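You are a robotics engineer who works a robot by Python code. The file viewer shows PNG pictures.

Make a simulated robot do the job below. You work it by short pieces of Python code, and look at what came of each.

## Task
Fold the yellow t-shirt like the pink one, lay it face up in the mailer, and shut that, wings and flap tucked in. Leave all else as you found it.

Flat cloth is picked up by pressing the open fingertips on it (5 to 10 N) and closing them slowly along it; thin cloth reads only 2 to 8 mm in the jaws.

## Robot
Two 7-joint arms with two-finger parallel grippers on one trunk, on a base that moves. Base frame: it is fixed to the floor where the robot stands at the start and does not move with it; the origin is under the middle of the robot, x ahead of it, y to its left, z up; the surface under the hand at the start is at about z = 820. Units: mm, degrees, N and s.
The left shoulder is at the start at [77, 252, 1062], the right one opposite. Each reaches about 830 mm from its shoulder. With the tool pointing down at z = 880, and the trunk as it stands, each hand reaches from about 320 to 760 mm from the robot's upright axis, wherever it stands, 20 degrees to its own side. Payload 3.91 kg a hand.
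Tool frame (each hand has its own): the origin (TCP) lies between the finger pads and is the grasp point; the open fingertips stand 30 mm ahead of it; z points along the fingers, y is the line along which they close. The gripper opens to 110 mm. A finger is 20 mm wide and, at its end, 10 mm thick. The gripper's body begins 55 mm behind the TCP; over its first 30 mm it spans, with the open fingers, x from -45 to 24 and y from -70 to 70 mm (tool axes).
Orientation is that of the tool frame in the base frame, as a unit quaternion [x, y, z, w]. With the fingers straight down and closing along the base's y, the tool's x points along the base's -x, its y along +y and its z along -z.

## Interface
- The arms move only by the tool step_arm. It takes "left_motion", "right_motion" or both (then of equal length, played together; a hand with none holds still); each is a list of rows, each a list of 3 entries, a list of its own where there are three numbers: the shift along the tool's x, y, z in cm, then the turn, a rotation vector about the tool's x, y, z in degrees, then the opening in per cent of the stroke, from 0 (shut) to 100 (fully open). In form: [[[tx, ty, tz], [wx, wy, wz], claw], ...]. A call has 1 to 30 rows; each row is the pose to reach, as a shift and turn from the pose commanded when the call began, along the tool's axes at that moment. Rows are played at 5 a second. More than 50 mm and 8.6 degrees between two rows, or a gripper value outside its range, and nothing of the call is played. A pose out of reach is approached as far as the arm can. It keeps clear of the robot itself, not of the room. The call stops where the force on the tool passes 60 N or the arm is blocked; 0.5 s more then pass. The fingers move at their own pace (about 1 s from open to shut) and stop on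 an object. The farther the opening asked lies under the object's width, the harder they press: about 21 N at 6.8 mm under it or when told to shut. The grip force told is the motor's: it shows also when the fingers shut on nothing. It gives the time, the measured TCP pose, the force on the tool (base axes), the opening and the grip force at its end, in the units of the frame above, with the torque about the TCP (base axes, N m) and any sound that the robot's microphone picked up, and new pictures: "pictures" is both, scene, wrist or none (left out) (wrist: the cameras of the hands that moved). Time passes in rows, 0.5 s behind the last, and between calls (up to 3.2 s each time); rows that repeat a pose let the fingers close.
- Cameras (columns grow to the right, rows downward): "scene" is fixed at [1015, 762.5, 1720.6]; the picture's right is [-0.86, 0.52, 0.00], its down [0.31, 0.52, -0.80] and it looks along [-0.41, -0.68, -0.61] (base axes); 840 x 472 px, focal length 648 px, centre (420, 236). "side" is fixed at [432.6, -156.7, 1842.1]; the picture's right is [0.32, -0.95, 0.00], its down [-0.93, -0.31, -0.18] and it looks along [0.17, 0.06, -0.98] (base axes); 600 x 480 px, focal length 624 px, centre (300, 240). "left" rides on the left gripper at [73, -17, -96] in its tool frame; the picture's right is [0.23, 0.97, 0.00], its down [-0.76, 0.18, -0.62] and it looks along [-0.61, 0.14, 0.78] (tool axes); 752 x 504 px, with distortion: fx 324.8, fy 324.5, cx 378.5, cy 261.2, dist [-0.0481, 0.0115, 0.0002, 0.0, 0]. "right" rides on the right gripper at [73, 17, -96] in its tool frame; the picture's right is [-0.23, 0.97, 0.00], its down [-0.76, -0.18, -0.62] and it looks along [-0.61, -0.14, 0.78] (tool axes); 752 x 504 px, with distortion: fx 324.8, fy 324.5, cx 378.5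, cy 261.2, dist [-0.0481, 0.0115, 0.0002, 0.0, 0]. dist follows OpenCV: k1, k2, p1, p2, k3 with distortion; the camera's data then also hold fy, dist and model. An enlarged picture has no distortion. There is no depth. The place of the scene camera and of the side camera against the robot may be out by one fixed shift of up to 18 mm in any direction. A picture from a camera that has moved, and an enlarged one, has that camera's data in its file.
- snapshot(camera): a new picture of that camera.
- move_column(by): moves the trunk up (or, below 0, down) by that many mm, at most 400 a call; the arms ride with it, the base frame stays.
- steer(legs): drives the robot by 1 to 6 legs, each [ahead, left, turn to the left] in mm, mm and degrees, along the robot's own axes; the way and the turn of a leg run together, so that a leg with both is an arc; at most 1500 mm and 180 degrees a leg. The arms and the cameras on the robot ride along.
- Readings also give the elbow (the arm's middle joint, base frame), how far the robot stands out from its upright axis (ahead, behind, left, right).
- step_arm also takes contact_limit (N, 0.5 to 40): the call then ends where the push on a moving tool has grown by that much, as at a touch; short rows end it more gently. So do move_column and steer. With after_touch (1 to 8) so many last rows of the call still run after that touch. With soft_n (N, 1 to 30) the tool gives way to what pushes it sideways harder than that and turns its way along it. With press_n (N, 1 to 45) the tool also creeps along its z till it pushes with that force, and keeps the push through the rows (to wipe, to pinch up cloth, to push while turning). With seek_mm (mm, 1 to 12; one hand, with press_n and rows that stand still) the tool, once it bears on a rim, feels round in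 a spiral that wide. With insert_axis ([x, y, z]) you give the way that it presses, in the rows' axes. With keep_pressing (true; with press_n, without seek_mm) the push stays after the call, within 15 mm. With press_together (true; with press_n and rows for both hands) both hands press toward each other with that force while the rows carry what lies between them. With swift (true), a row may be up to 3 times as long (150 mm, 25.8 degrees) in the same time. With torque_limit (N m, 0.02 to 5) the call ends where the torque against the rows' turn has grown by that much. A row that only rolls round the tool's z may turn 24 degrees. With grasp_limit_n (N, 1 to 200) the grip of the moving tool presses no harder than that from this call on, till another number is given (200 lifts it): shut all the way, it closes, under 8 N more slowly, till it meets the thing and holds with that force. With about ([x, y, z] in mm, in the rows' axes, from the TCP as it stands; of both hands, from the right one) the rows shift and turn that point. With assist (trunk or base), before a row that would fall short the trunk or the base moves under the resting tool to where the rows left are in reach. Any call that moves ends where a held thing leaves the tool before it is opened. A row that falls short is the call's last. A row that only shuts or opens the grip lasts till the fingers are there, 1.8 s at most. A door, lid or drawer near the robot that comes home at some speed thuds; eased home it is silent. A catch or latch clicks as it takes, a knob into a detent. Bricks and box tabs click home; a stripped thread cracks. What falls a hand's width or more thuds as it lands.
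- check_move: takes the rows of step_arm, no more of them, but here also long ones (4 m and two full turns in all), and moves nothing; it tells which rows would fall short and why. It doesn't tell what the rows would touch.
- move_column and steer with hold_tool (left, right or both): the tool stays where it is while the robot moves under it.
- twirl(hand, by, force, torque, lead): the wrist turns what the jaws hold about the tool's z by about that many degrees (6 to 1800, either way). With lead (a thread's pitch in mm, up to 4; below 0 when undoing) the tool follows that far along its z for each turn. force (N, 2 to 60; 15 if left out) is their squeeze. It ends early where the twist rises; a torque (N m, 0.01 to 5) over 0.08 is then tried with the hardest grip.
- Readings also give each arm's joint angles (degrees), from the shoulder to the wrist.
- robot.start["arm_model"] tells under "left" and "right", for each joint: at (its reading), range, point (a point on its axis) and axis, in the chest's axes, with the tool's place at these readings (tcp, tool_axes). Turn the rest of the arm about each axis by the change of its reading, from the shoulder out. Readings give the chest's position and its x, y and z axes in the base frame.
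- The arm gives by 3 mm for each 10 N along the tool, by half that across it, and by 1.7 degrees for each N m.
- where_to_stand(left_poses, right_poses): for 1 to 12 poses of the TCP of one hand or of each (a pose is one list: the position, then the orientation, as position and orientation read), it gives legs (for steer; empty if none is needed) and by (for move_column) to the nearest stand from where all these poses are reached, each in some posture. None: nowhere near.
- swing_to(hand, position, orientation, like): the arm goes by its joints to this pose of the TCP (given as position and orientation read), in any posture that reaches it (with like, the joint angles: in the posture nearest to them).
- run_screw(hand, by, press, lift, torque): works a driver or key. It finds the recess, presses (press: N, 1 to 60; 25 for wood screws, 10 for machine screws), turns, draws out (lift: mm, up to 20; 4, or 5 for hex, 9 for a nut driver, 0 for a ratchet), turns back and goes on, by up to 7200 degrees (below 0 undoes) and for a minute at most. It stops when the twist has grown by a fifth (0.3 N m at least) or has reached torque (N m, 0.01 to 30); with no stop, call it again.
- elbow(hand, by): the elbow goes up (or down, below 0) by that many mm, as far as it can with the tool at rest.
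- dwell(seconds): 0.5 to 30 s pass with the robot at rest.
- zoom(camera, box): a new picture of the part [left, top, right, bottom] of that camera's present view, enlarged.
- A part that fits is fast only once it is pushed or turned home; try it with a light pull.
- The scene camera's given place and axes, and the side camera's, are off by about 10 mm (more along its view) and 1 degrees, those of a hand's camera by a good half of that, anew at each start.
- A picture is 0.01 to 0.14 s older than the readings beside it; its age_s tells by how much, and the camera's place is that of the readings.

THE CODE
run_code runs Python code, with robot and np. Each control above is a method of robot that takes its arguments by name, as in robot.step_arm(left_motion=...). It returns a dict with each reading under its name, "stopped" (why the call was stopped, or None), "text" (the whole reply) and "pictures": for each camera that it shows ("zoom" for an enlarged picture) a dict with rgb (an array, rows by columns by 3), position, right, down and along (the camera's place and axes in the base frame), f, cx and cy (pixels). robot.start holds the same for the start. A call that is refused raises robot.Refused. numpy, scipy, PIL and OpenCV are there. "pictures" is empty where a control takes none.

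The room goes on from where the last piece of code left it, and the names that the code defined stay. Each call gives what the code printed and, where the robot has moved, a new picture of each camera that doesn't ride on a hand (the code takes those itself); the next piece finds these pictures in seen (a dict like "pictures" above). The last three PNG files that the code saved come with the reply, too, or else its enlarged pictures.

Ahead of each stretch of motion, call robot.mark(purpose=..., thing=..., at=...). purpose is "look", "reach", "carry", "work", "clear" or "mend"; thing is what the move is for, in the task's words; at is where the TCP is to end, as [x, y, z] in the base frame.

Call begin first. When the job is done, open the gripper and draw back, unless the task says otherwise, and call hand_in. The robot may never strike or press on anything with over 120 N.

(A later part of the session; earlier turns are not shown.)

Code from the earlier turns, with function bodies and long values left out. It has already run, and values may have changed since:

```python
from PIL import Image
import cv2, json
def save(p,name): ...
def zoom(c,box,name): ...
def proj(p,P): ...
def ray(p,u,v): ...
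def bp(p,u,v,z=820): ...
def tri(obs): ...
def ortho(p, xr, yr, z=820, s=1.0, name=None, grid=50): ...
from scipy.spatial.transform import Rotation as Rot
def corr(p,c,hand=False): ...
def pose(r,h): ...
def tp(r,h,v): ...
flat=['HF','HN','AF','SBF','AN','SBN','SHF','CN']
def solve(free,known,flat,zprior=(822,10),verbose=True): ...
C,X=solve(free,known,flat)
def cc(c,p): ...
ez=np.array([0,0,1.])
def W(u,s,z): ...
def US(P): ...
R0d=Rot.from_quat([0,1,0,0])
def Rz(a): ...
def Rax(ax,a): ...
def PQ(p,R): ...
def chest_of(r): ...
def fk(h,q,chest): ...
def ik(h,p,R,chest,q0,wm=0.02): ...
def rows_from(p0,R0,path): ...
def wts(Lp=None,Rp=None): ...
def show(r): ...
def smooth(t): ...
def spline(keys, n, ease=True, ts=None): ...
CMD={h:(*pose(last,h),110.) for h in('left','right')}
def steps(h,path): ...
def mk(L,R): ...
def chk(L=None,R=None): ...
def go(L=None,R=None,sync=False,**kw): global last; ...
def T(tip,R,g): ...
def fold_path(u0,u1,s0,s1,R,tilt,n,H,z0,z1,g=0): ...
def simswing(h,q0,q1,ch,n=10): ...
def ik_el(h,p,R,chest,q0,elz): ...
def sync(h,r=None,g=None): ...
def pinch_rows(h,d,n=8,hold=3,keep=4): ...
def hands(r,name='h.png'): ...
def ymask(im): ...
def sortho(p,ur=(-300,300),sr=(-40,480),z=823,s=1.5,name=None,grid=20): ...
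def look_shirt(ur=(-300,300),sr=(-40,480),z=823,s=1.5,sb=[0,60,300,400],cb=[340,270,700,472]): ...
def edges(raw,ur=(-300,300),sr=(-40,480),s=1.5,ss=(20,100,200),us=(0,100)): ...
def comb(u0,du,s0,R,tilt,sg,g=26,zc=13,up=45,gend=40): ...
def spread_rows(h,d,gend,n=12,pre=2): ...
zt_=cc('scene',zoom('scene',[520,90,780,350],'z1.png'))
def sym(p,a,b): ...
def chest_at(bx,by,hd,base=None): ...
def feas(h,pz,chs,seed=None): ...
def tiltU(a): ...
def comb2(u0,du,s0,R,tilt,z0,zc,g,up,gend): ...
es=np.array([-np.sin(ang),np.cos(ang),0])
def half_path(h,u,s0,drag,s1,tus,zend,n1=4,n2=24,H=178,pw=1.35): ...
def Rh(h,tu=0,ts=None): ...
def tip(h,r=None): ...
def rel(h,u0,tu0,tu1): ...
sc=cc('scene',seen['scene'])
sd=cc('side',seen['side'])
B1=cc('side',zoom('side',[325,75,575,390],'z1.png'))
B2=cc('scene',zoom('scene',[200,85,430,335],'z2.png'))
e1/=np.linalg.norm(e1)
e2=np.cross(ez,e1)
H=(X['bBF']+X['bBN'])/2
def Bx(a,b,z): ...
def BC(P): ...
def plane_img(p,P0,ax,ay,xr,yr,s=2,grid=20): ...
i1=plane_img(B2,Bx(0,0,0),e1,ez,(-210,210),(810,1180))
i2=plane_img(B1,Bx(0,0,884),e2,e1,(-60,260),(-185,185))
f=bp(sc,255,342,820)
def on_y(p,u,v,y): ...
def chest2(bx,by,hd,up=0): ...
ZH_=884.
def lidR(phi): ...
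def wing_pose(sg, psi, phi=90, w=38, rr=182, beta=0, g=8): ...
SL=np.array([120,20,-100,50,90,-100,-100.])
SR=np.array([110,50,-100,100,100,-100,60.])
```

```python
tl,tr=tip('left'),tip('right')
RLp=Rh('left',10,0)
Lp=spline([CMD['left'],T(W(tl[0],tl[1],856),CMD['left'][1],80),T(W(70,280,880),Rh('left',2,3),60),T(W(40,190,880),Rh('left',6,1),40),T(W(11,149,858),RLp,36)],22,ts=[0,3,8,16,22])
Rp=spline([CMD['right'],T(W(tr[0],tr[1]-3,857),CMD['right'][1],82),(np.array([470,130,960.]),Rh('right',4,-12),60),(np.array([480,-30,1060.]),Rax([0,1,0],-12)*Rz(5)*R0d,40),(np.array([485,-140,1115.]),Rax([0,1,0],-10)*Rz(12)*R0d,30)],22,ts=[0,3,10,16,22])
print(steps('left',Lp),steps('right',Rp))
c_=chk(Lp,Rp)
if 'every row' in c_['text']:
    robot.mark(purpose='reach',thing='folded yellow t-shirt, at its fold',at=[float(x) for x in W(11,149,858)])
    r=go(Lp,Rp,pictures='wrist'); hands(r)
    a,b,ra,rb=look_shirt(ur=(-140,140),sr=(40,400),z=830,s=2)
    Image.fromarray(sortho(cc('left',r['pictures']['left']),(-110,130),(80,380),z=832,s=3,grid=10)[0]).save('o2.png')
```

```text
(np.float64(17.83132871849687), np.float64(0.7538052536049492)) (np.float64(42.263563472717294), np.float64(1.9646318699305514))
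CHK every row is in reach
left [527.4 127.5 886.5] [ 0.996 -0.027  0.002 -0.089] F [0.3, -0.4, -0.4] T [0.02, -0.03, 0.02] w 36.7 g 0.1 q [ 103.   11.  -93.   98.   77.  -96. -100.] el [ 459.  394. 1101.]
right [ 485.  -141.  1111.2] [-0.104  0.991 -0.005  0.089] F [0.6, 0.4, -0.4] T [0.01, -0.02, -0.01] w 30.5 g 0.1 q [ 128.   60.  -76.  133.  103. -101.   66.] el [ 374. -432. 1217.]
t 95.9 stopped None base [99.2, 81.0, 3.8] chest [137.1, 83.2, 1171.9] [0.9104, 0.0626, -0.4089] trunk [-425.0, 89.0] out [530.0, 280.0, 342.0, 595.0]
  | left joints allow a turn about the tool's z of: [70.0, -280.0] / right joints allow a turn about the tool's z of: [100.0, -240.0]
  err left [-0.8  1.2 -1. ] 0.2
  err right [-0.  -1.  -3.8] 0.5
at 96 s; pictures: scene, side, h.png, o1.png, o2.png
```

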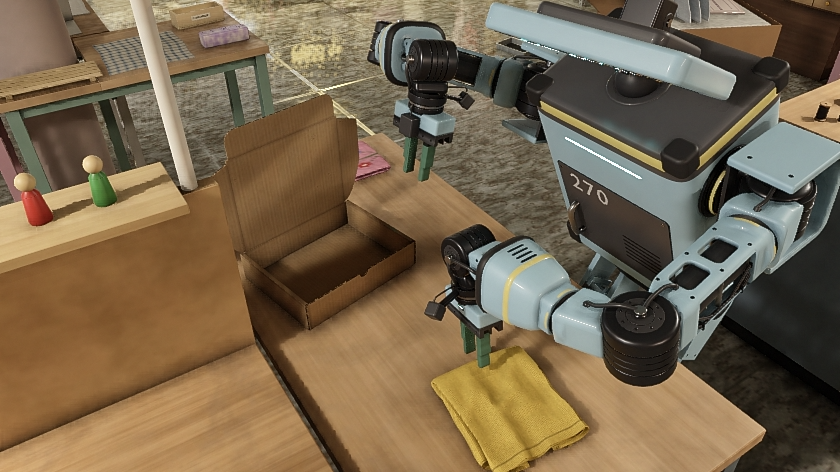

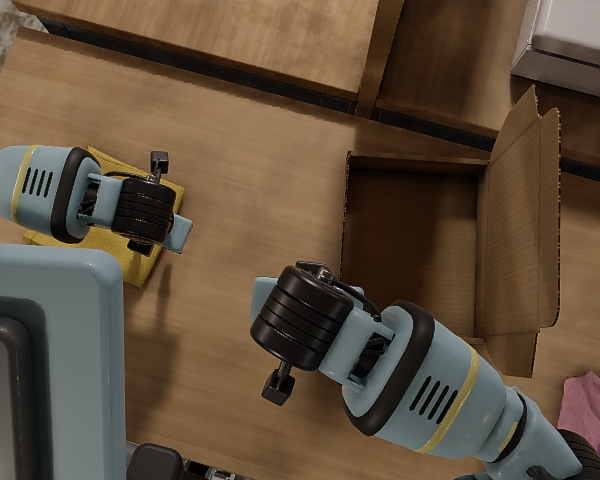

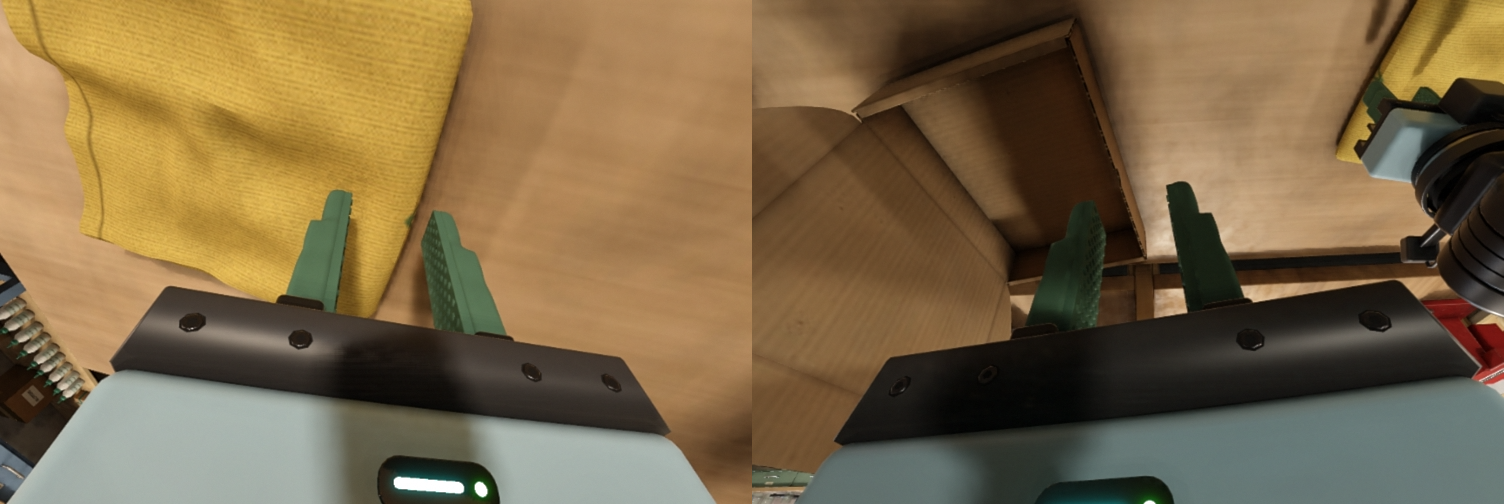

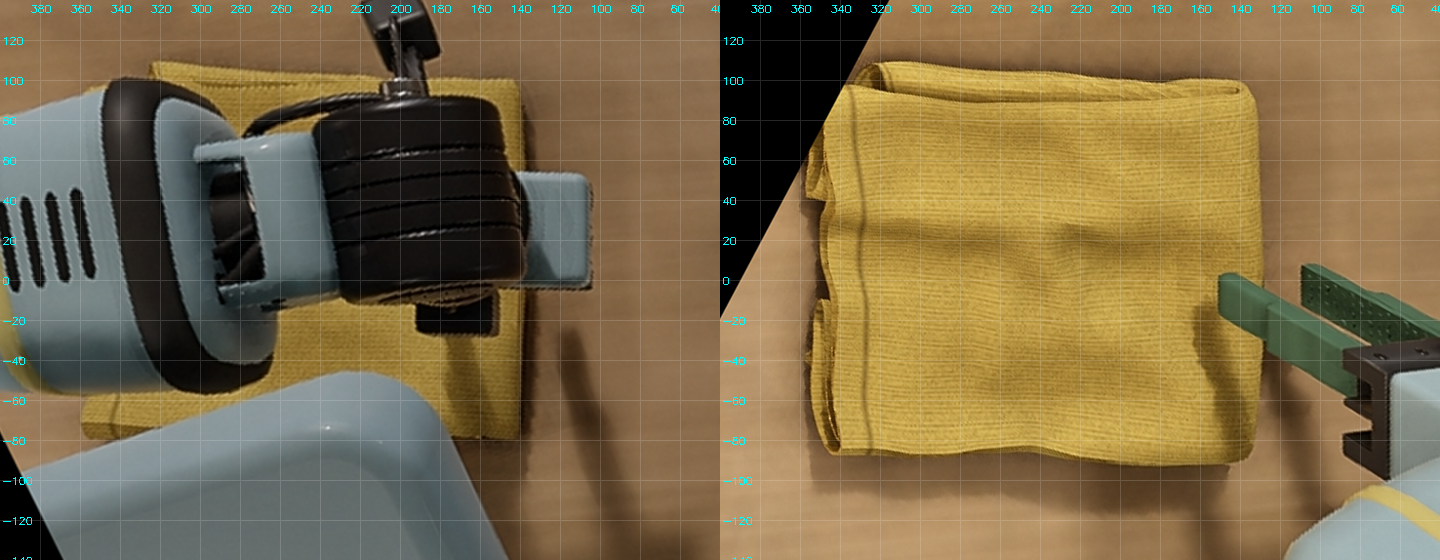

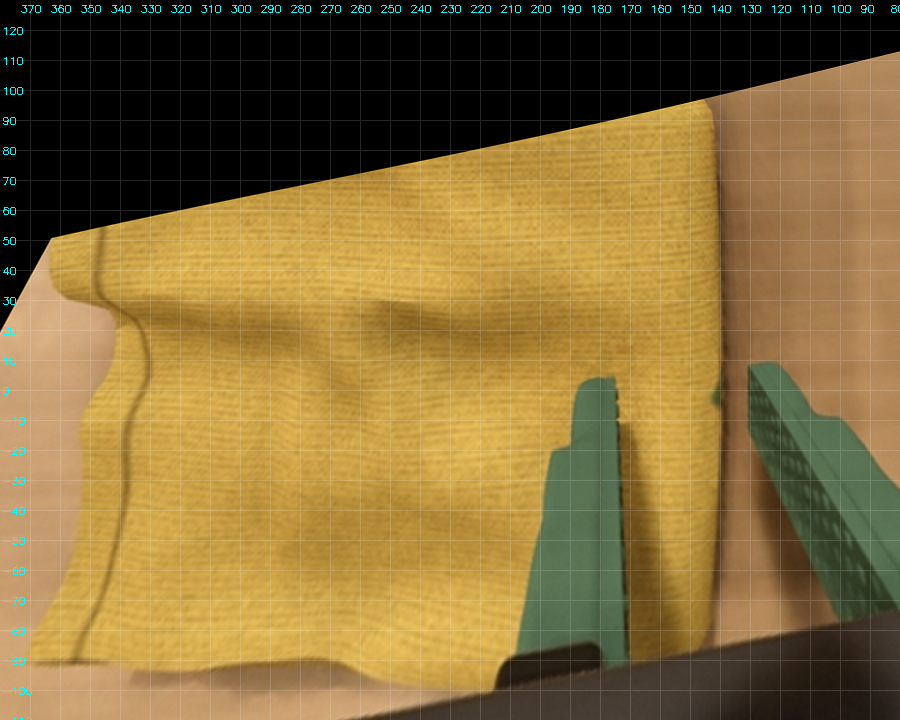

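```python
RLp=Rh('left',6,0)
Lp=spline([CMD['left'],T(W(11,150,830),RLp,38)],4,ease=False)
r=go(Lp,None)
robot.mark(purpose='reach',thing='folded yellow t-shirt: pinch the fold',at=[float(x) for x in W(11,162,855)])
r=go([CMD['left']]*5,None,press_n=7,sync=True); sync('left'); print(tip('left'))
r=go(pinch_rows('left',es,n=8,hold=2,keep=7),None,press_n=7,sync=True,pictures='wrist')
sync('left'); hands(r); print(tip('left'))
z1=zoom('scene',[415,320,600,472],'z1.png')
```

```text
left [528.8 129.  858.4] [ 0.998 -0.027 -0.001 -0.058] F [-0.4, 0.1, 0.3] T [0.03, 0.0, -0.02] w 36.7 g 0.0 q [ 100.   14.  -94.   98.   74.  -92. -102.] el [ 453.  403. 1084.]
right [ 485.  -141.  1111.3] [-0.103  0.991 -0.005  0.089] F [0.2, -0.4, -0.6] T [0.01, 0.03, 0.03] w 30.5 g 0.0 q [ 128.   60.  -76.  133.  103. -101.   66.] el [ 374. -432. 1217.]
t 97.0 stopped None base [99.2, 81.0, 3.8] chest [137.1, 83.3, 1171.9] [0.9104, 0.0626, -0.4089] trunk [-425.0, 89.0] out [532.0, 280.0, 356.0, 594.0]
  | left joints allow a turn about the tool's z of: [70.0, -280.0]
  err left [ 0.5 -0.4 -1.4] 0.7
left [528.8 129.6 854.2] [ 0.998 -0.028  0.    -0.059] F [0.1, 0.3, 7.4] T [0.11, 0.01, -0.01] w 37.0 g 0.3 q [ 100.   13.  -94.   98.   74.  -91. -102.] el [ 452.  406. 1078.]
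right [ 484.6 -141.2 1111.2] [-0.103  0.991 -0.005  0.089] F [0.2, 0.0, 0.0] T [0.05, 0.0, -0.02] w 30.5 g 0.1 q [ 128.   60.  -76.  133.  103. -101.   66.] el [ 374. -432. 1217.]
t 98.2 stopped None base [99.2, 81.0, 3.8] chest [136.6, 83.1, 1172.0] [0.9106, 0.0627, -0.4084] trunk [-425.0, 89.0] out [532.0, 280.0, 356.0, 595.0]
  | left joints allow a turn about the tool's z of: [70.0, -280.0]
  err left [ 0.5  0.2 -5.6] 0.8
[ 11.3703193  150.64857854 824.40880383]
left [528.2 145.1 856.4] [ 0.998 -0.027  0.003 -0.055] F [-0.7, -1.3, 7.5] T [0.0, 0.0, 0.03] w 7.0 g 7.6 q [ 100.   16.  -94.  100.   74.  -91. -102.] el [ 450.  418. 1080.]
right [ 484.6 -141.4 1111.3] [-0.103  0.991 -0.005  0.089] F [-0.1, 0.3, 0.9] T [-0.02, -0.04, -0.02] w 30.5 g 0.1 q [ 128.   60.  -76.  133.  103. -101.   66.] el [ 374. -432. 1217.]
t 105.2 stopped None base [99.2, 81.0, 3.8] chest [136.7, 82.9, 1172.0] [0.9106, 0.0627, -0.4085] trunk [-425.0, 89.0] out [533.0, 280.0, 372.0, 595.0]
  | left joints allow a turn about the tool's z of: [70.0, -280.0]
  err left [-1.4 -0.2  4.4] 0.6
[ 10.1155596  165.86031892 826.58208243]
at 105 s; pictures: scene, side, h.png, z1.png
```

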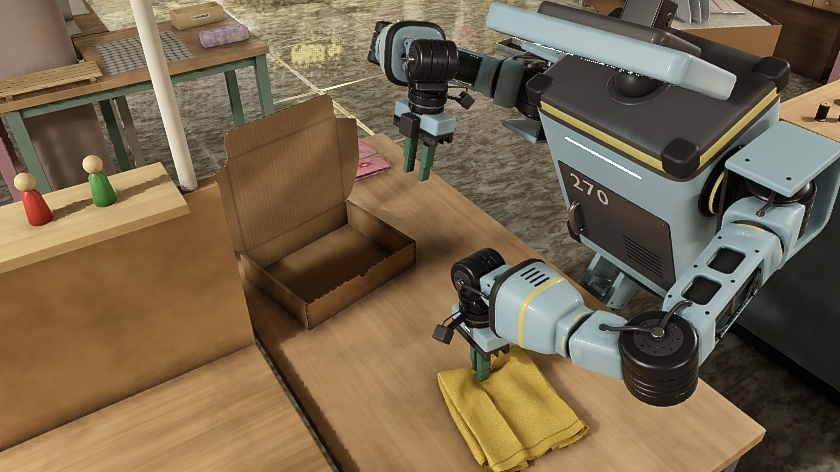

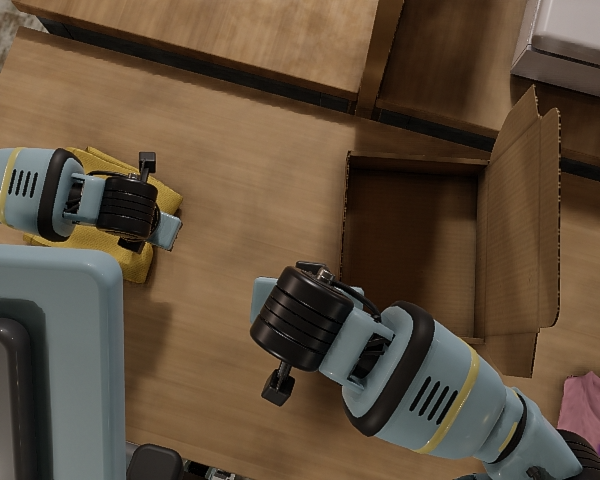

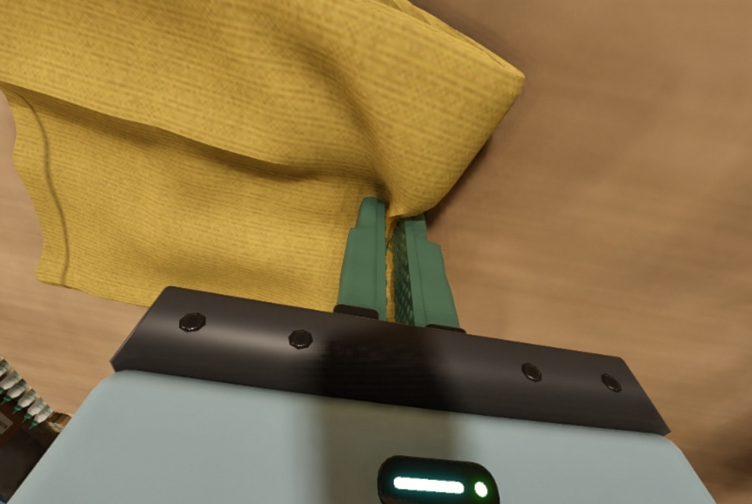

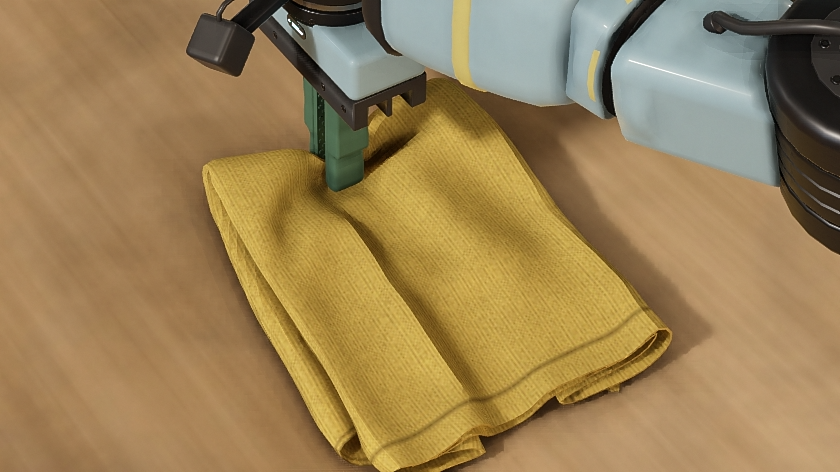

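```python
ks=[CMD['left']]+[T(W(u,s,z),Rh('left',tu,0),0) for u,s,z,tu in[(11,170,850,6),(12,190,905,3),(15,228,970,-4),(20,275,1030,-12),(25,305,1070,-17),(28,312,1098,-20)]]
Lp=spline(ks,22)
print(steps('left',Lp))
c_=chk(Lp,None)
if 'every row' in c_['text']:
    robot.mark(purpose='carry',thing='folded yellow t-shirt into the mailer',at=[float(x) for x in Bx(-85,112,870)])
    r=go(Lp,None,pictures='wrist'); hands(r); print(tip('left'))
    z1=zoom('scene',[380,180,680,472],'z1.png')
```

```text
(np.float64(18.2450391083624), np.float64(1.837410414071975))
CHK every row is in reach
left [ 558.   303.7 1126.4] [ 0.985 -0.025 -0.008  0.171] F [0.5, 0.6, -0.8] T [0.04, 0.02, 0.01] w 3.9 g 21.4 q [ 114.   46.  -66.  103.  109.  -99. -126.] el [ 371.  573. 1176.]
right [ 485.1 -141.2 1111.2] [-0.103  0.991 -0.005  0.089] F [0.8, 0.3, -0.3] T [0.04, 0.02, -0.03] w 30.5 g 0.0 q [ 128.   60.  -76.  133.  103. -101.   66.] el [ 374. -432. 1217.]
t 110.0 stopped None base [99.2, 81.0, 3.8] chest [137.0, 83.1, 1172.3] [0.9107, 0.0627, -0.4083] trunk [-425.0, 89.0] out [579.0, 280.0, 552.0, 595.0]
  | left joints allow a turn about the tool's z of: [50.0, -310.0]
  err left [3.2 0.1 0.2] 0.5
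[  31.02219755  312.42355335 1098.15802751]
at 110 s; pictures: scene, side, h.png, z1.png
```

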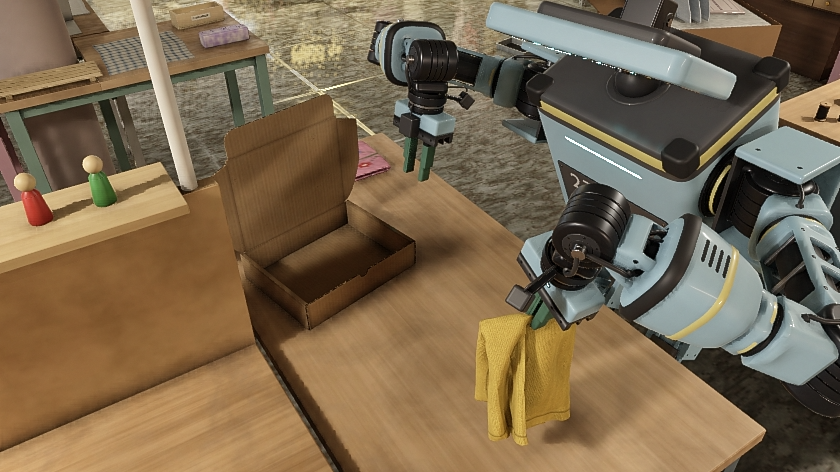

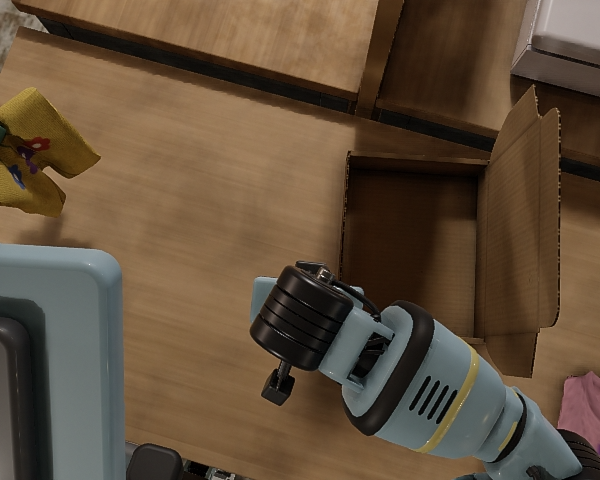

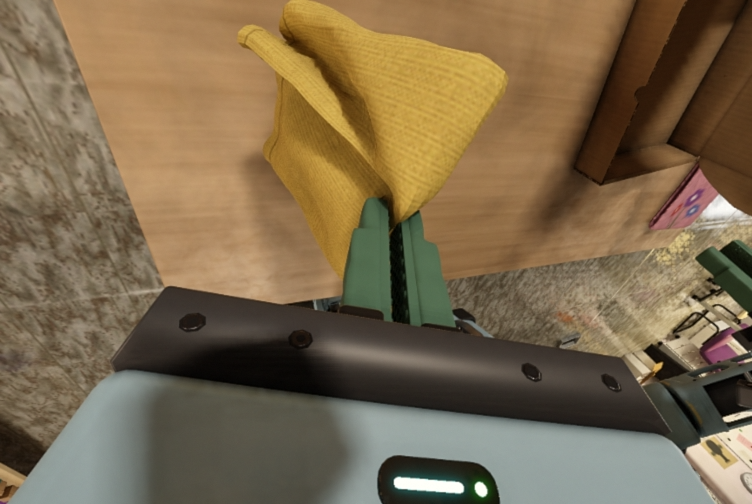

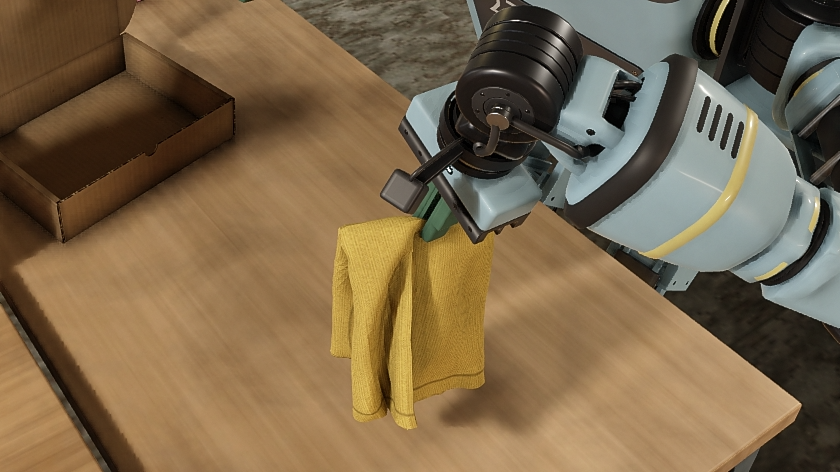

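```python
hs=cc('side',zoom('side',[0,70,150,230],'z1.png'))
hc=cc('scene',zoom('scene',[440,290,620,460],'z2.png'))
r_=robot.snapshot(camera='left'); hl=cc('left',r_['pictures']['left'])
r_=robot.snapshot(camera='right'); save(r_['pictures']['right'],'z3.png')
```

```text
at 111 s; pictures: z1.png, z2.png, z3.png
```

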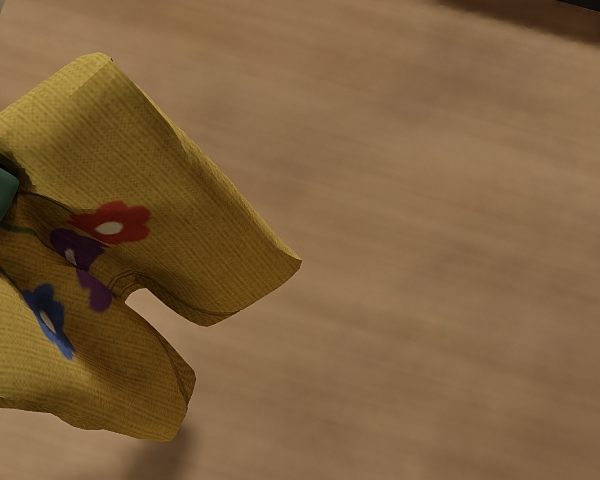

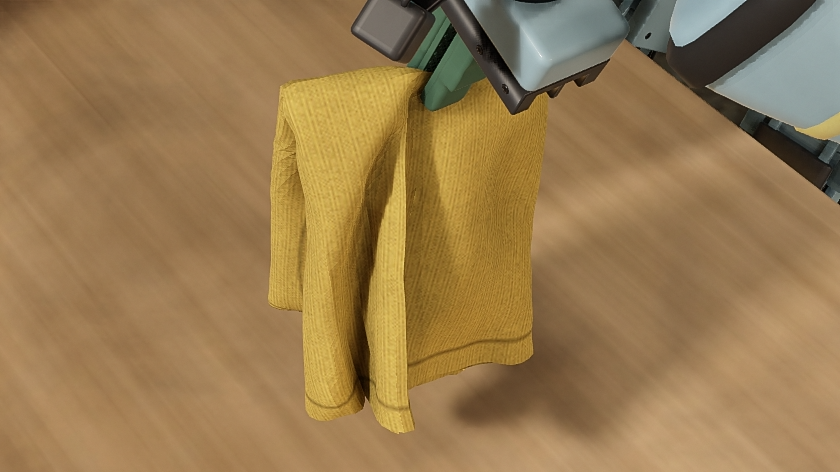

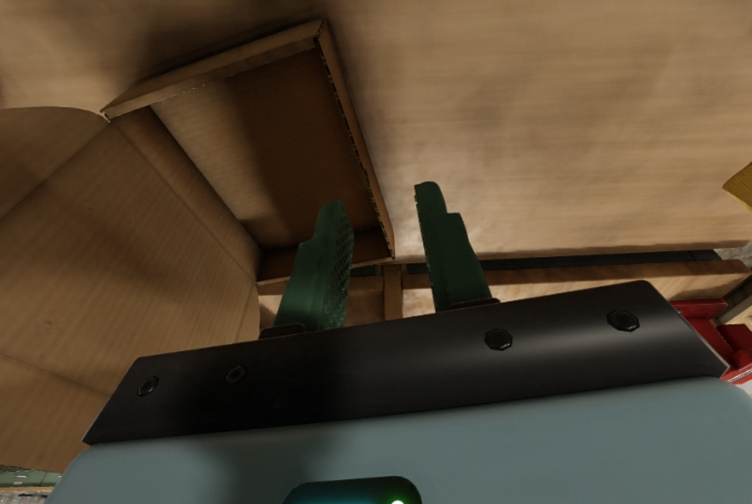

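```python
for nm,obs in [('far top',[(hs,105,55),(hc,282,88),(hl,506,75)]),('face far bottom',[(hs,301,262),(hc,270,302)]),('hem far bottom',[(hc,310,417),(hl,283,30)]),('hem pleat',[(hc,412,432),(hl,240,35)]),('hem near',[(hc,533,358),(hl,265,152)])]:
    P,e=tri(obs); print(nm,US(P).round(1),np.round(e,1))
for nm,uv,z in[('collar far',(207,325),900),('neck',(135,290),915),('collar near',(195,380),900),('face near',(170,440),915),('near top',(0,408),1060)]:
    print(nm,US(bp(hs,*uv,z)).round())
```

```text
far top [ 100.8  286.6 1107.7] [1.  4.  4.2]
face far bottom [ 84.  260.  911.4] [0.3 0.3]
hem far bottom [ 87.3 335.  897. ] [14.7 14.7]
hem pleat [ 70.1 375.7 926.1] [0.3 0.3]
hem near [-25.8 355.7 903.8] [1.4 1.4]
collar far [ 37. 297. 900.]
neck [ 39. 332. 915.]
collar near [  8. 290. 900.]
face near [-26. 282. 915.]
near top [ -48.  288. 1060.]
at 111 s; pictures: none, as the robot has not moved
```

```python
r=robot.move_column(by=60); show(r); last=r
if r['right_position'][2]>1160 and r['stopped'] is None:
    bx,by,hd=r['robot x, y, heading']; dth=-13-hd
    v=Rz(-(hd+dth/2)).apply([115-bx,-285-by,0])*np.radians(dth/2)/np.sin(np.radians(dth/2))
    print(v)
    r=robot.steer(legs=[[float(v[0]),float(v[1]),float(dth)]]); show(r); last=r
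sync('left',g=0);sync('right',g=30)
```

```text
left [ 558.8  303.7 1183.6] [ 0.985 -0.026 -0.006  0.171] F [0.5, -1.1, -1.0] T [0.06, 0.0, 0.01] w 3.9 g 20.8 q [  89.   36.  -44.   96.   95. -113. -128.] el [ 375.  533. 1182.]
right [ 487.3 -139.8 1169.8] [-0.107  0.99  -0.005  0.088] F [0.6, -1.0, 0.5] T [0.03, 0.01, 0.01] w 30.5 g 0.0 q [  98.   54.  -56.  128.   95. -112.   64.] el [ 376. -410. 1223.]
t 112.2 stopped None base [99.2, 81.0, 3.8] chest [108.1, 79.8, 1236.5] [0.9669, 0.0665, -0.2464] trunk [-485.0, 29.0] out [580.0, 280.0, 513.0, 582.0]
[  45.26388728 -364.85955928    0.        ]
left [ 619.6 -206.9 1184.7] [ 0.97  -0.169 -0.031  0.169] F [-0.1, 0.5, -1.8] T [-0.01, 0.03, 0.01] w 3.9 g 21.5 q [  89.   36.  -44.   96.   95. -113. -128.] el [ 511.   61. 1178.]
right [ 423.6 -612.1 1170.8] [ 0.039  0.995 -0.018  0.087] F [-0.8, 0.2, -0.1] T [-0.02, -0.02, 0.02] w 30.5 g 0.1 q [  98.   54.  -56.  128.   95. -112.   64.] el [ 240. -835. 1223.]
t 116.1 stopped None base [115.0, -288.2, -12.7] chest [123.9, -292.6, 1236.7] [0.9453, -0.2151, -0.2452] trunk [-485.0, 30.0] out [579.0, 280.0, 513.0, 581.0]
at 116 s; pictures: scene, side
```

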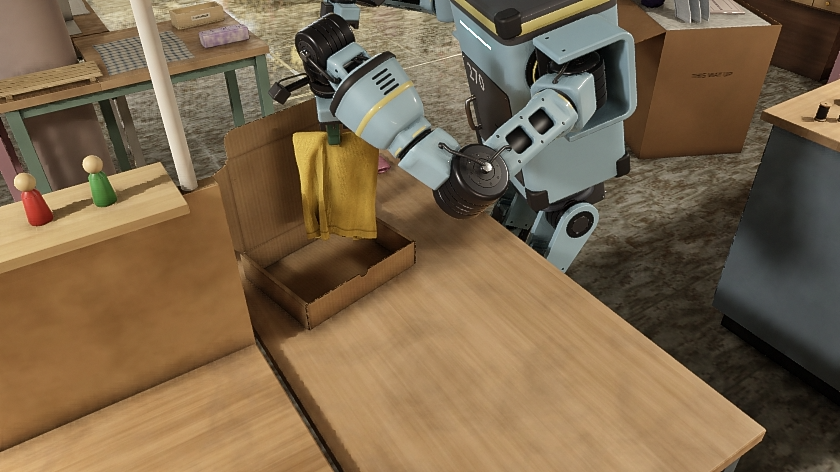

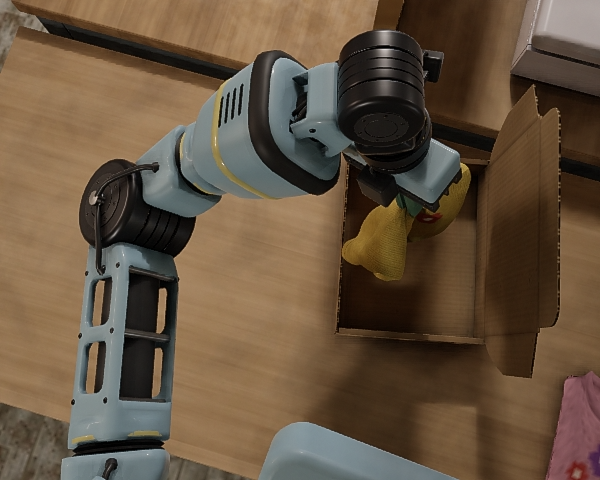

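```python
def Rc(yaw,tilt): return Rz(yaw+183.1)*Rh('left',tilt,0)
YB=np.degrees(np.arctan2(e1[1],e1[0]))-90
print(Rc(YB,-25).apply([0,0,1]),Rc(YB,-25).apply([1,0,0]),e2,BC(tp(last,'left',[0,0,30])))
ks=[CMD['left'],T(Bx(70,135,1150),Rc(-150,-22),0),T(Bx(150,110,1135),Rc(-100,-26),0),T(Bx(205,100,1115),Rc(YB,-28),0),T(Bx(213,100,1080),Rc(YB,-28),0),T(Bx(210,100,1040),Rc(YB,-28),0)]
Lp=spline(ks,28,ts=[0,7,14,20,24,28])
print(steps('left',Lp))
lay=[(210,100,1040,-28),(170,101,1034,-28),(125,103,1024,-28),(80,105,1003,-28),(45,108,970,-27),(20,110,932,-25),(0,111,898,-23),(-30,112,868,-20),(-60,112,851,-17),(-86,112,843,-15)]
Ll=spline([T(Bx(a_,b_,z),Rc(YB,t),0) for a_,b_,z,t in lay],26)
c_=chk(Lp,None); chk(Lp[3::4]+Ll[1::2],None)
if 'every row' in c_['text']:
    r=go(Lp,None,pictures='wrist'); hands(r); print(BC(tp(last,'left',[0,0,30])))
    z1=zoom('scene',[150,100,430,345],'z1.png'); z2=zoom('side',[300,0,600,300],'z2.png')
```

```text
[ 0.41027293  0.10140175 -0.90630779] [-0.23993698  0.97078847  0.        ] [-0.23993698  0.97078847  0.        ] [  -4.6124848   163.86738203 1156.47312327]
(np.float64(14.334166100364678), np.float64(8.946128144489254))
CHK every row is in reach
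CHK every row is in reach
Traceback (most recent call last):
  File "code55", line 12, in <module>
    r=go(Lp,None,pictures='wrist'); hands(r); print(BC(tp(last,'left',[0,0,30])))
  File "code12", line 34, in go
    r=robot.step_arm(**mk(L,R),**kw); last=r; show(r); LOG.append(r)
Refused: row 12 steps farther than a row can; nothing moved
at 118 s; pictures: scene, side
```

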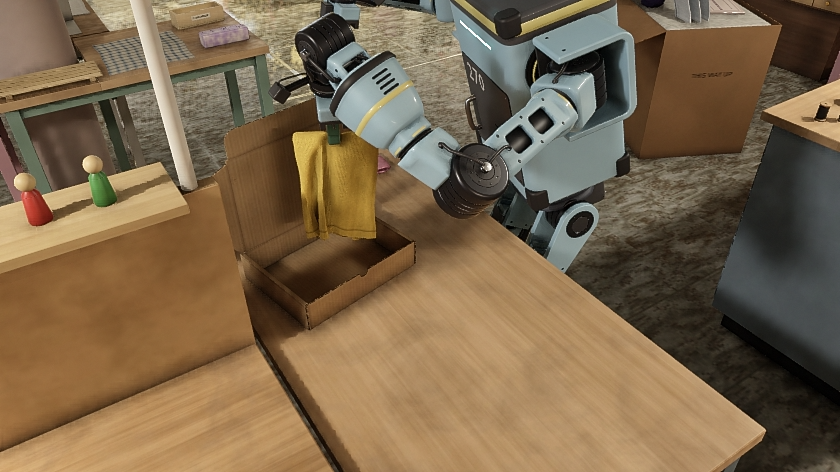

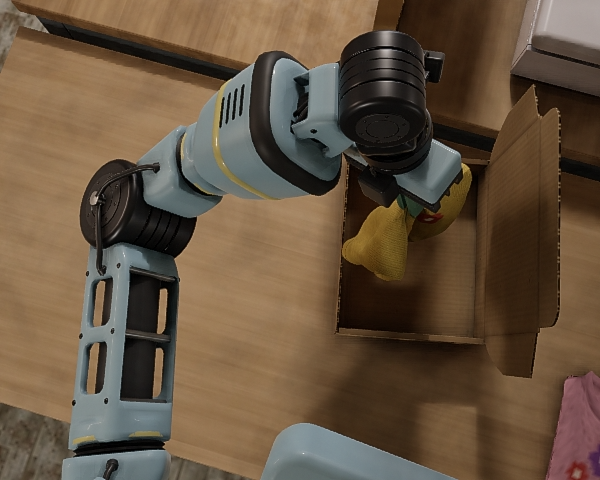

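```python
Lp=spline(ks,30,ts=[0,8.5,17,22,26,30])
print(steps('left',Lp))
r=go(Lp,None,pictures='wrist'); hands(r); print(BC(tp(last,'left',[0,0,30])))
z1=zoom('scene',[150,100,430,345],'z1.png'); z2=zoom('side',[300,0,600,300],'z2.png')
```

```text
(np.float64(16.785245639644184), np.float64(7.368369593198343))
left [ 825.5 -232.7 1067.2] [0.598 0.764 0.191 0.149] F [0.6, 0.4, 0.3] T [0.02, 0.01, -0.04] w 4.1 g 21.2 q [ 94.  21. -69.  63.  48. -88. -26.] el [ 528.  -34. 1188.]
right [ 423.9 -613.8 1170.5] [ 0.039  0.995 -0.017  0.087] F [0.0, 0.2, -0.4] T [0.02, 0.0, -0.03] w 30.5 g 0.1 q [  98.   54.  -56.  128.   95. -112.   64.] el [ 241. -840. 1226.]
t 124.0 stopped None base [114.9, -288.5, -12.7] chest [124.8, -292.0, 1235.9] [0.9456, -0.2152, -0.244] trunk [-485.0, 30.0] out [711.0, 280.0, 422.0, 582.0]
  | left joints allow a turn about the tool's z of: [150.0, -240.0]
  err left [-0.6 -2.4  0.7] 0.1
[ 208.88974432   97.85243877 1040.72098338]
at 124 s; pictures: scene, side, h.png, z1.png, z2.png
```

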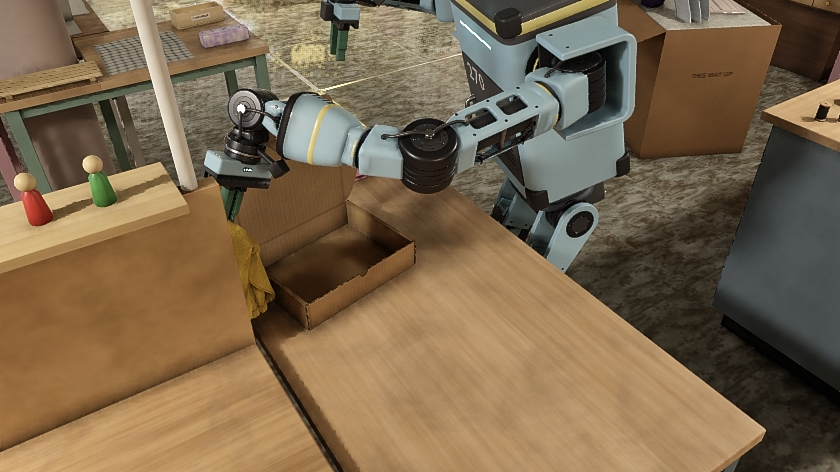

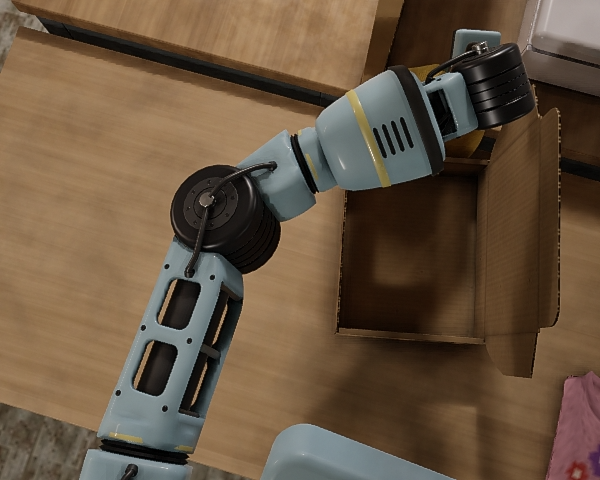

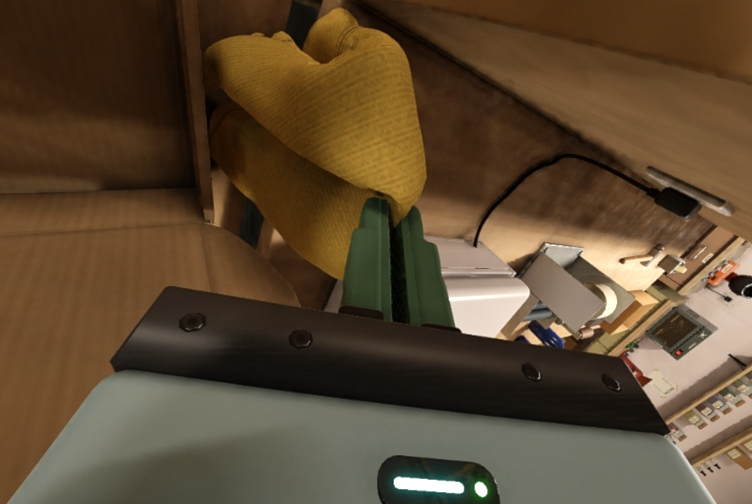

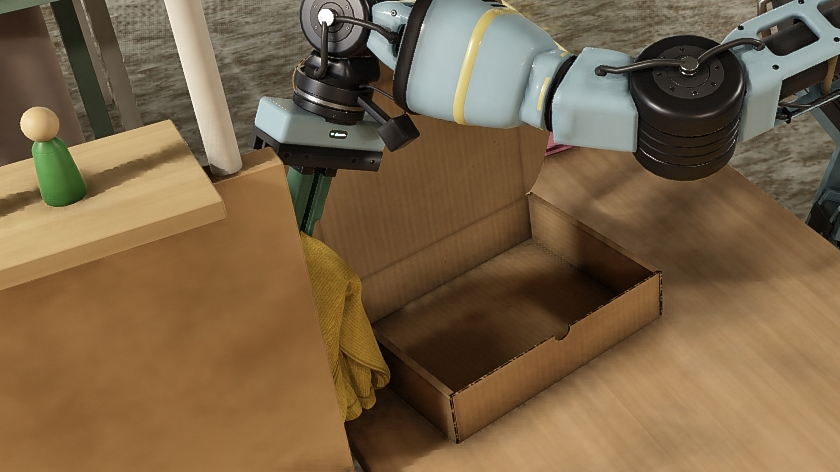

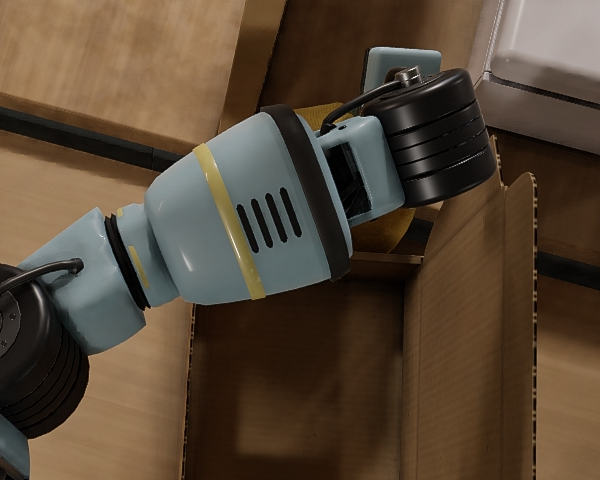

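```python
Ll=spline([CMD['left']]+[T(Bx(a_,b_,z),Rc(YB,t),0) for a_,b_,z,t in lay[1:]],28)
print(steps('left',Ll))
r=go(Ll,None,pictures='wrist'); hands(r); print(BC(tp(last,'left',[0,0,30])))
def look_box(z=835,name='o1.png',s=2.5):
    a=cc('side',robot.zoom(camera='side',box=[310,120,520,370])['pictures']['zoom']); b=cc('scene',robot.zoom(camera='scene',box=[215,170,435,345])['pictures']['zoom'])
    i1=plane_img(a,Bx(0,0,z),-e2,e1,(-250,30),(-165,165),s=s)
    bb=(255*(b['rgb']/255.)**0.8).astype('u1'); h=i1.shape[0]; bb=cv2.resize(bb[:,100:760],(int(660*h/472*0.8),int(h*0.8))); pad=np.zeros((h,bb.shape[1],3),'u1'); pad[:bb.shape[0]]=bb
    Image.fromarray(np.hstack([i1,pad])).save(name); return a,b
a,b=look_box()
```

```text
(np.float64(16.576318664086163), np.float64(1.1279075827545793))
left [ 542.  -289.5  872.3] [0.612 0.779 0.105 0.081] F [0.3, 0.2, -0.5] T [0.01, -0.05, -0.02] w 4.1 g 20.5 q [ 66.  25. -78. 108.  41. -99.  12.] el [ 472.    3. 1048.]
right [ 423.8 -613.9 1170.5] [ 0.039  0.995 -0.017  0.087] F [0.4, 0.0, -0.4] T [-0.03, 0.02, 0.0] w 30.5 g 0.1 q [  98.   54.  -56.  128.   95. -112.   64.] el [ 241. -840. 1226.]
t 130.3 stopped None base [114.9, -288.5, -12.7] chest [125.0, -292.3, 1235.4] [0.9452, -0.2151, -0.2456] trunk [-485.0, 30.0] out [461.0, 280.0, 433.0, 582.0]
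  | left joints allow a turn about the tool's z of: [210.0, -210.0]
  err left [ 0.  -1.3  0.3] 0.3
[-86.16868619 110.75063366 843.35624688]
at 131 s; pictures: scene, side, h.png, o1.png
```

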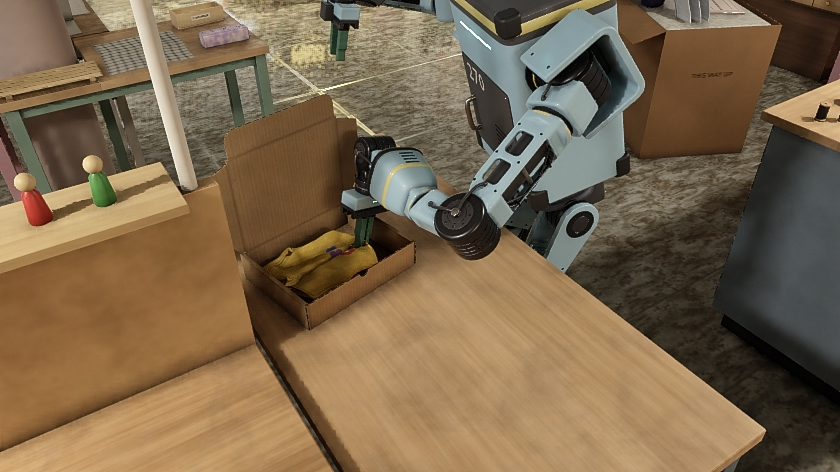

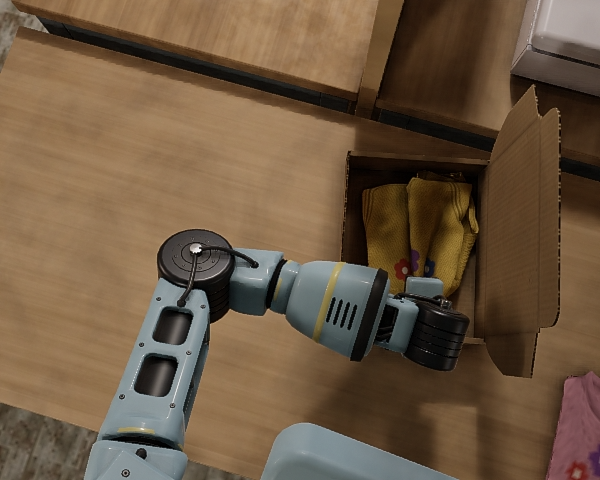

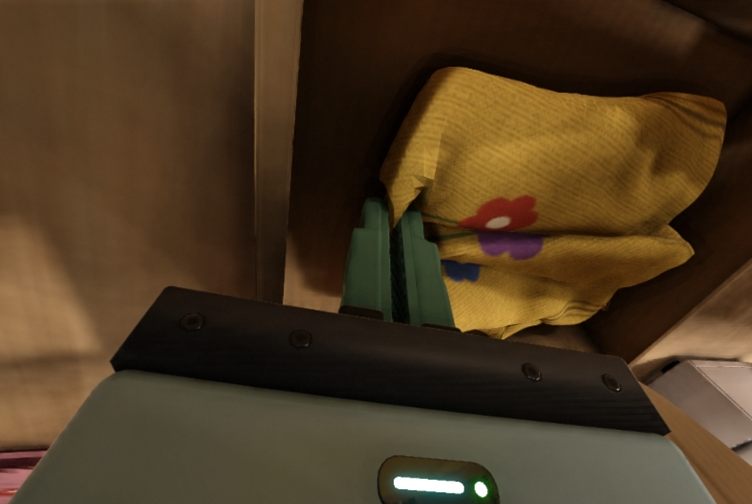

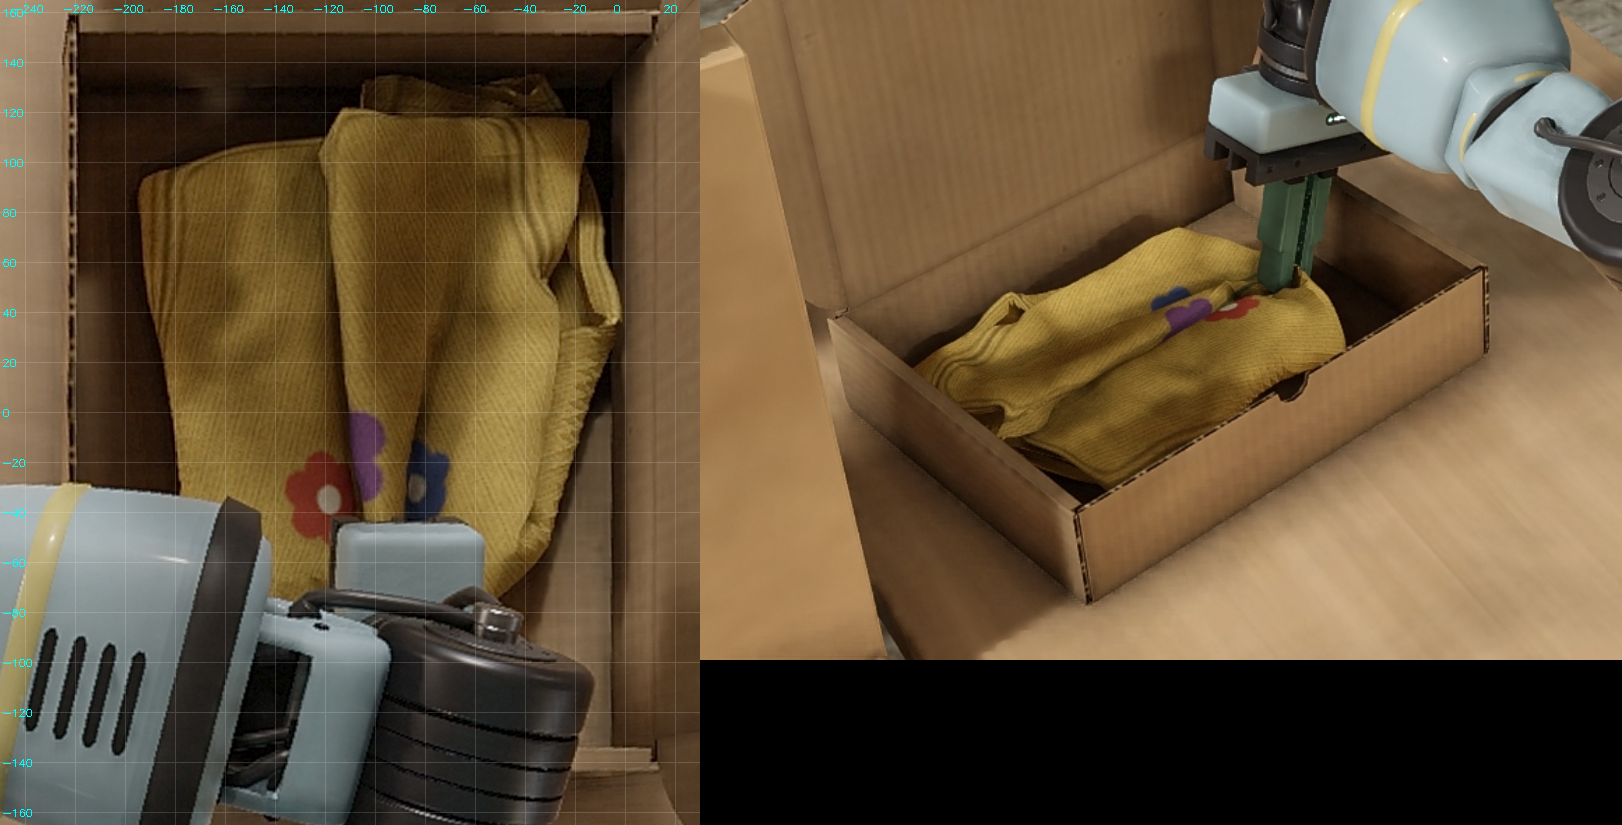

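```python
def zoomb(c,box,name,g=0.7):
    p=robot.zoom(camera=c,box=box)['pictures']['zoom']; Image.fromarray((255*(p['rgb']/255.)**g).astype('u1')).save(name); return cc(c,p)
z1=zoomb('scene',[255,220,385,305],'z1.png'); z2=zoomb('side',[350,160,490,300],'z2.png'); z3=zoomb('left',[370,50,745,350],'z3.png')
```

```text
at 132 s; pictures: z1.png, z2.png, z3.png
```

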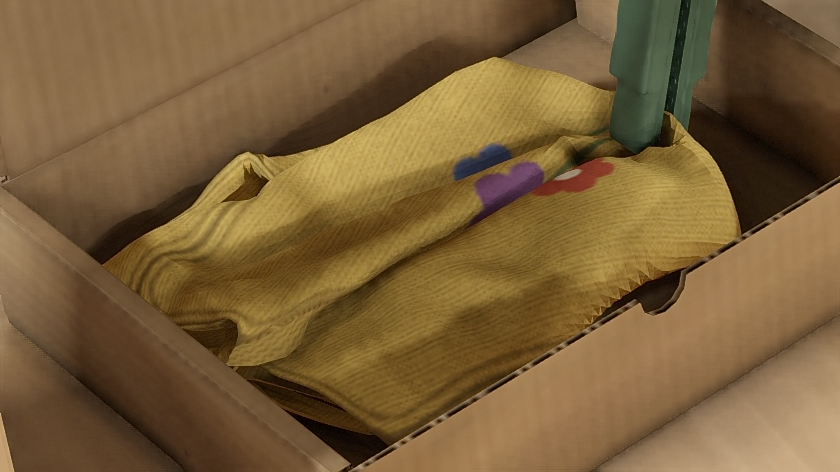

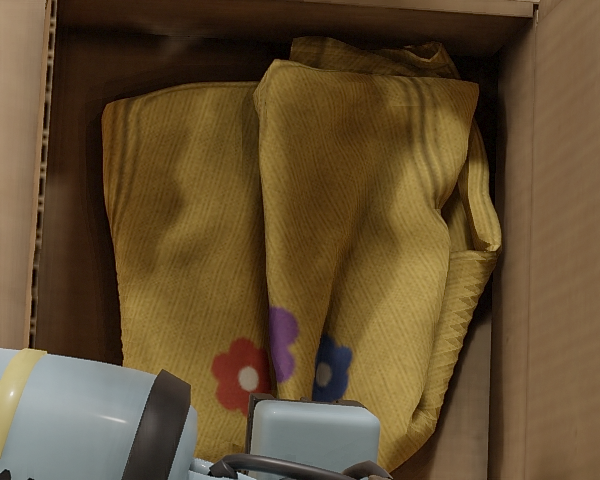

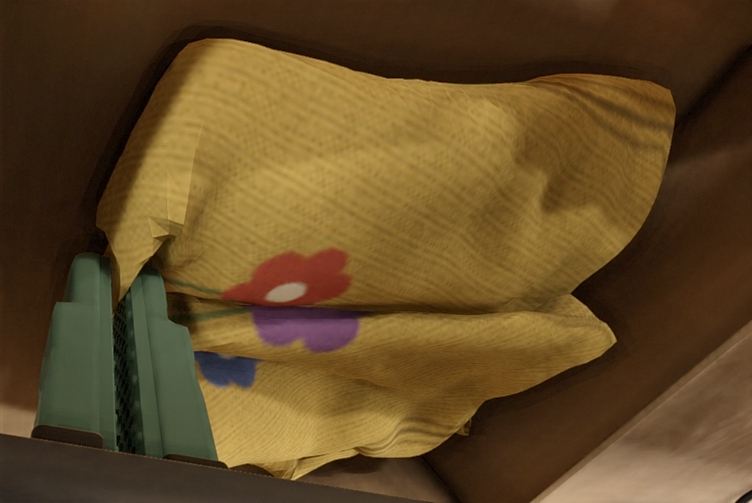

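```python
sd=cc('side',seen['side'])
print('white box foot',bp(sd,511,73,820).round(),'top?',[bp(sd,531,45,z).round() for z in(900,950)])
for ph in(125,135):
    print(ph,[ (Bx(0,0,ZH_)+lidR(ph).apply(187*e1+rr*ez)).round().tolist() for rr in(96,196)])
wp=lambda phi,rr=185,g=24:wing_pose(-1,0,phi,w=22,rr=rr,beta=8,g=g)
Rp=spline([CMD['right'],wp(90,245,30)],10)
Rd=spline([Rp[-1],wp(90,185,10)],5)
Ro=[wp(90+42*smooth(i/10),185,10) for i in range(1,11)]
print(steps('right',Rp+Rd+Ro))
c_=chk(None,Rp+Rd+Ro)
```

```text
white box foot [ 988. -346.  820.] top? [array([1000., -350.,  900.]), array([ 969., -340.,  950.])]
125 [[855.0, -383.0, 963.0], [868.0, -439.0, 1045.0]]
135 [[858.0, -395.0, 952.0], [875.0, -464.0, 1023.0]]
(np.float64(26.776680445304272), np.float64(6.216000000000006))
CHK every row is in reach
at 132 s; pictures: scene, side
```

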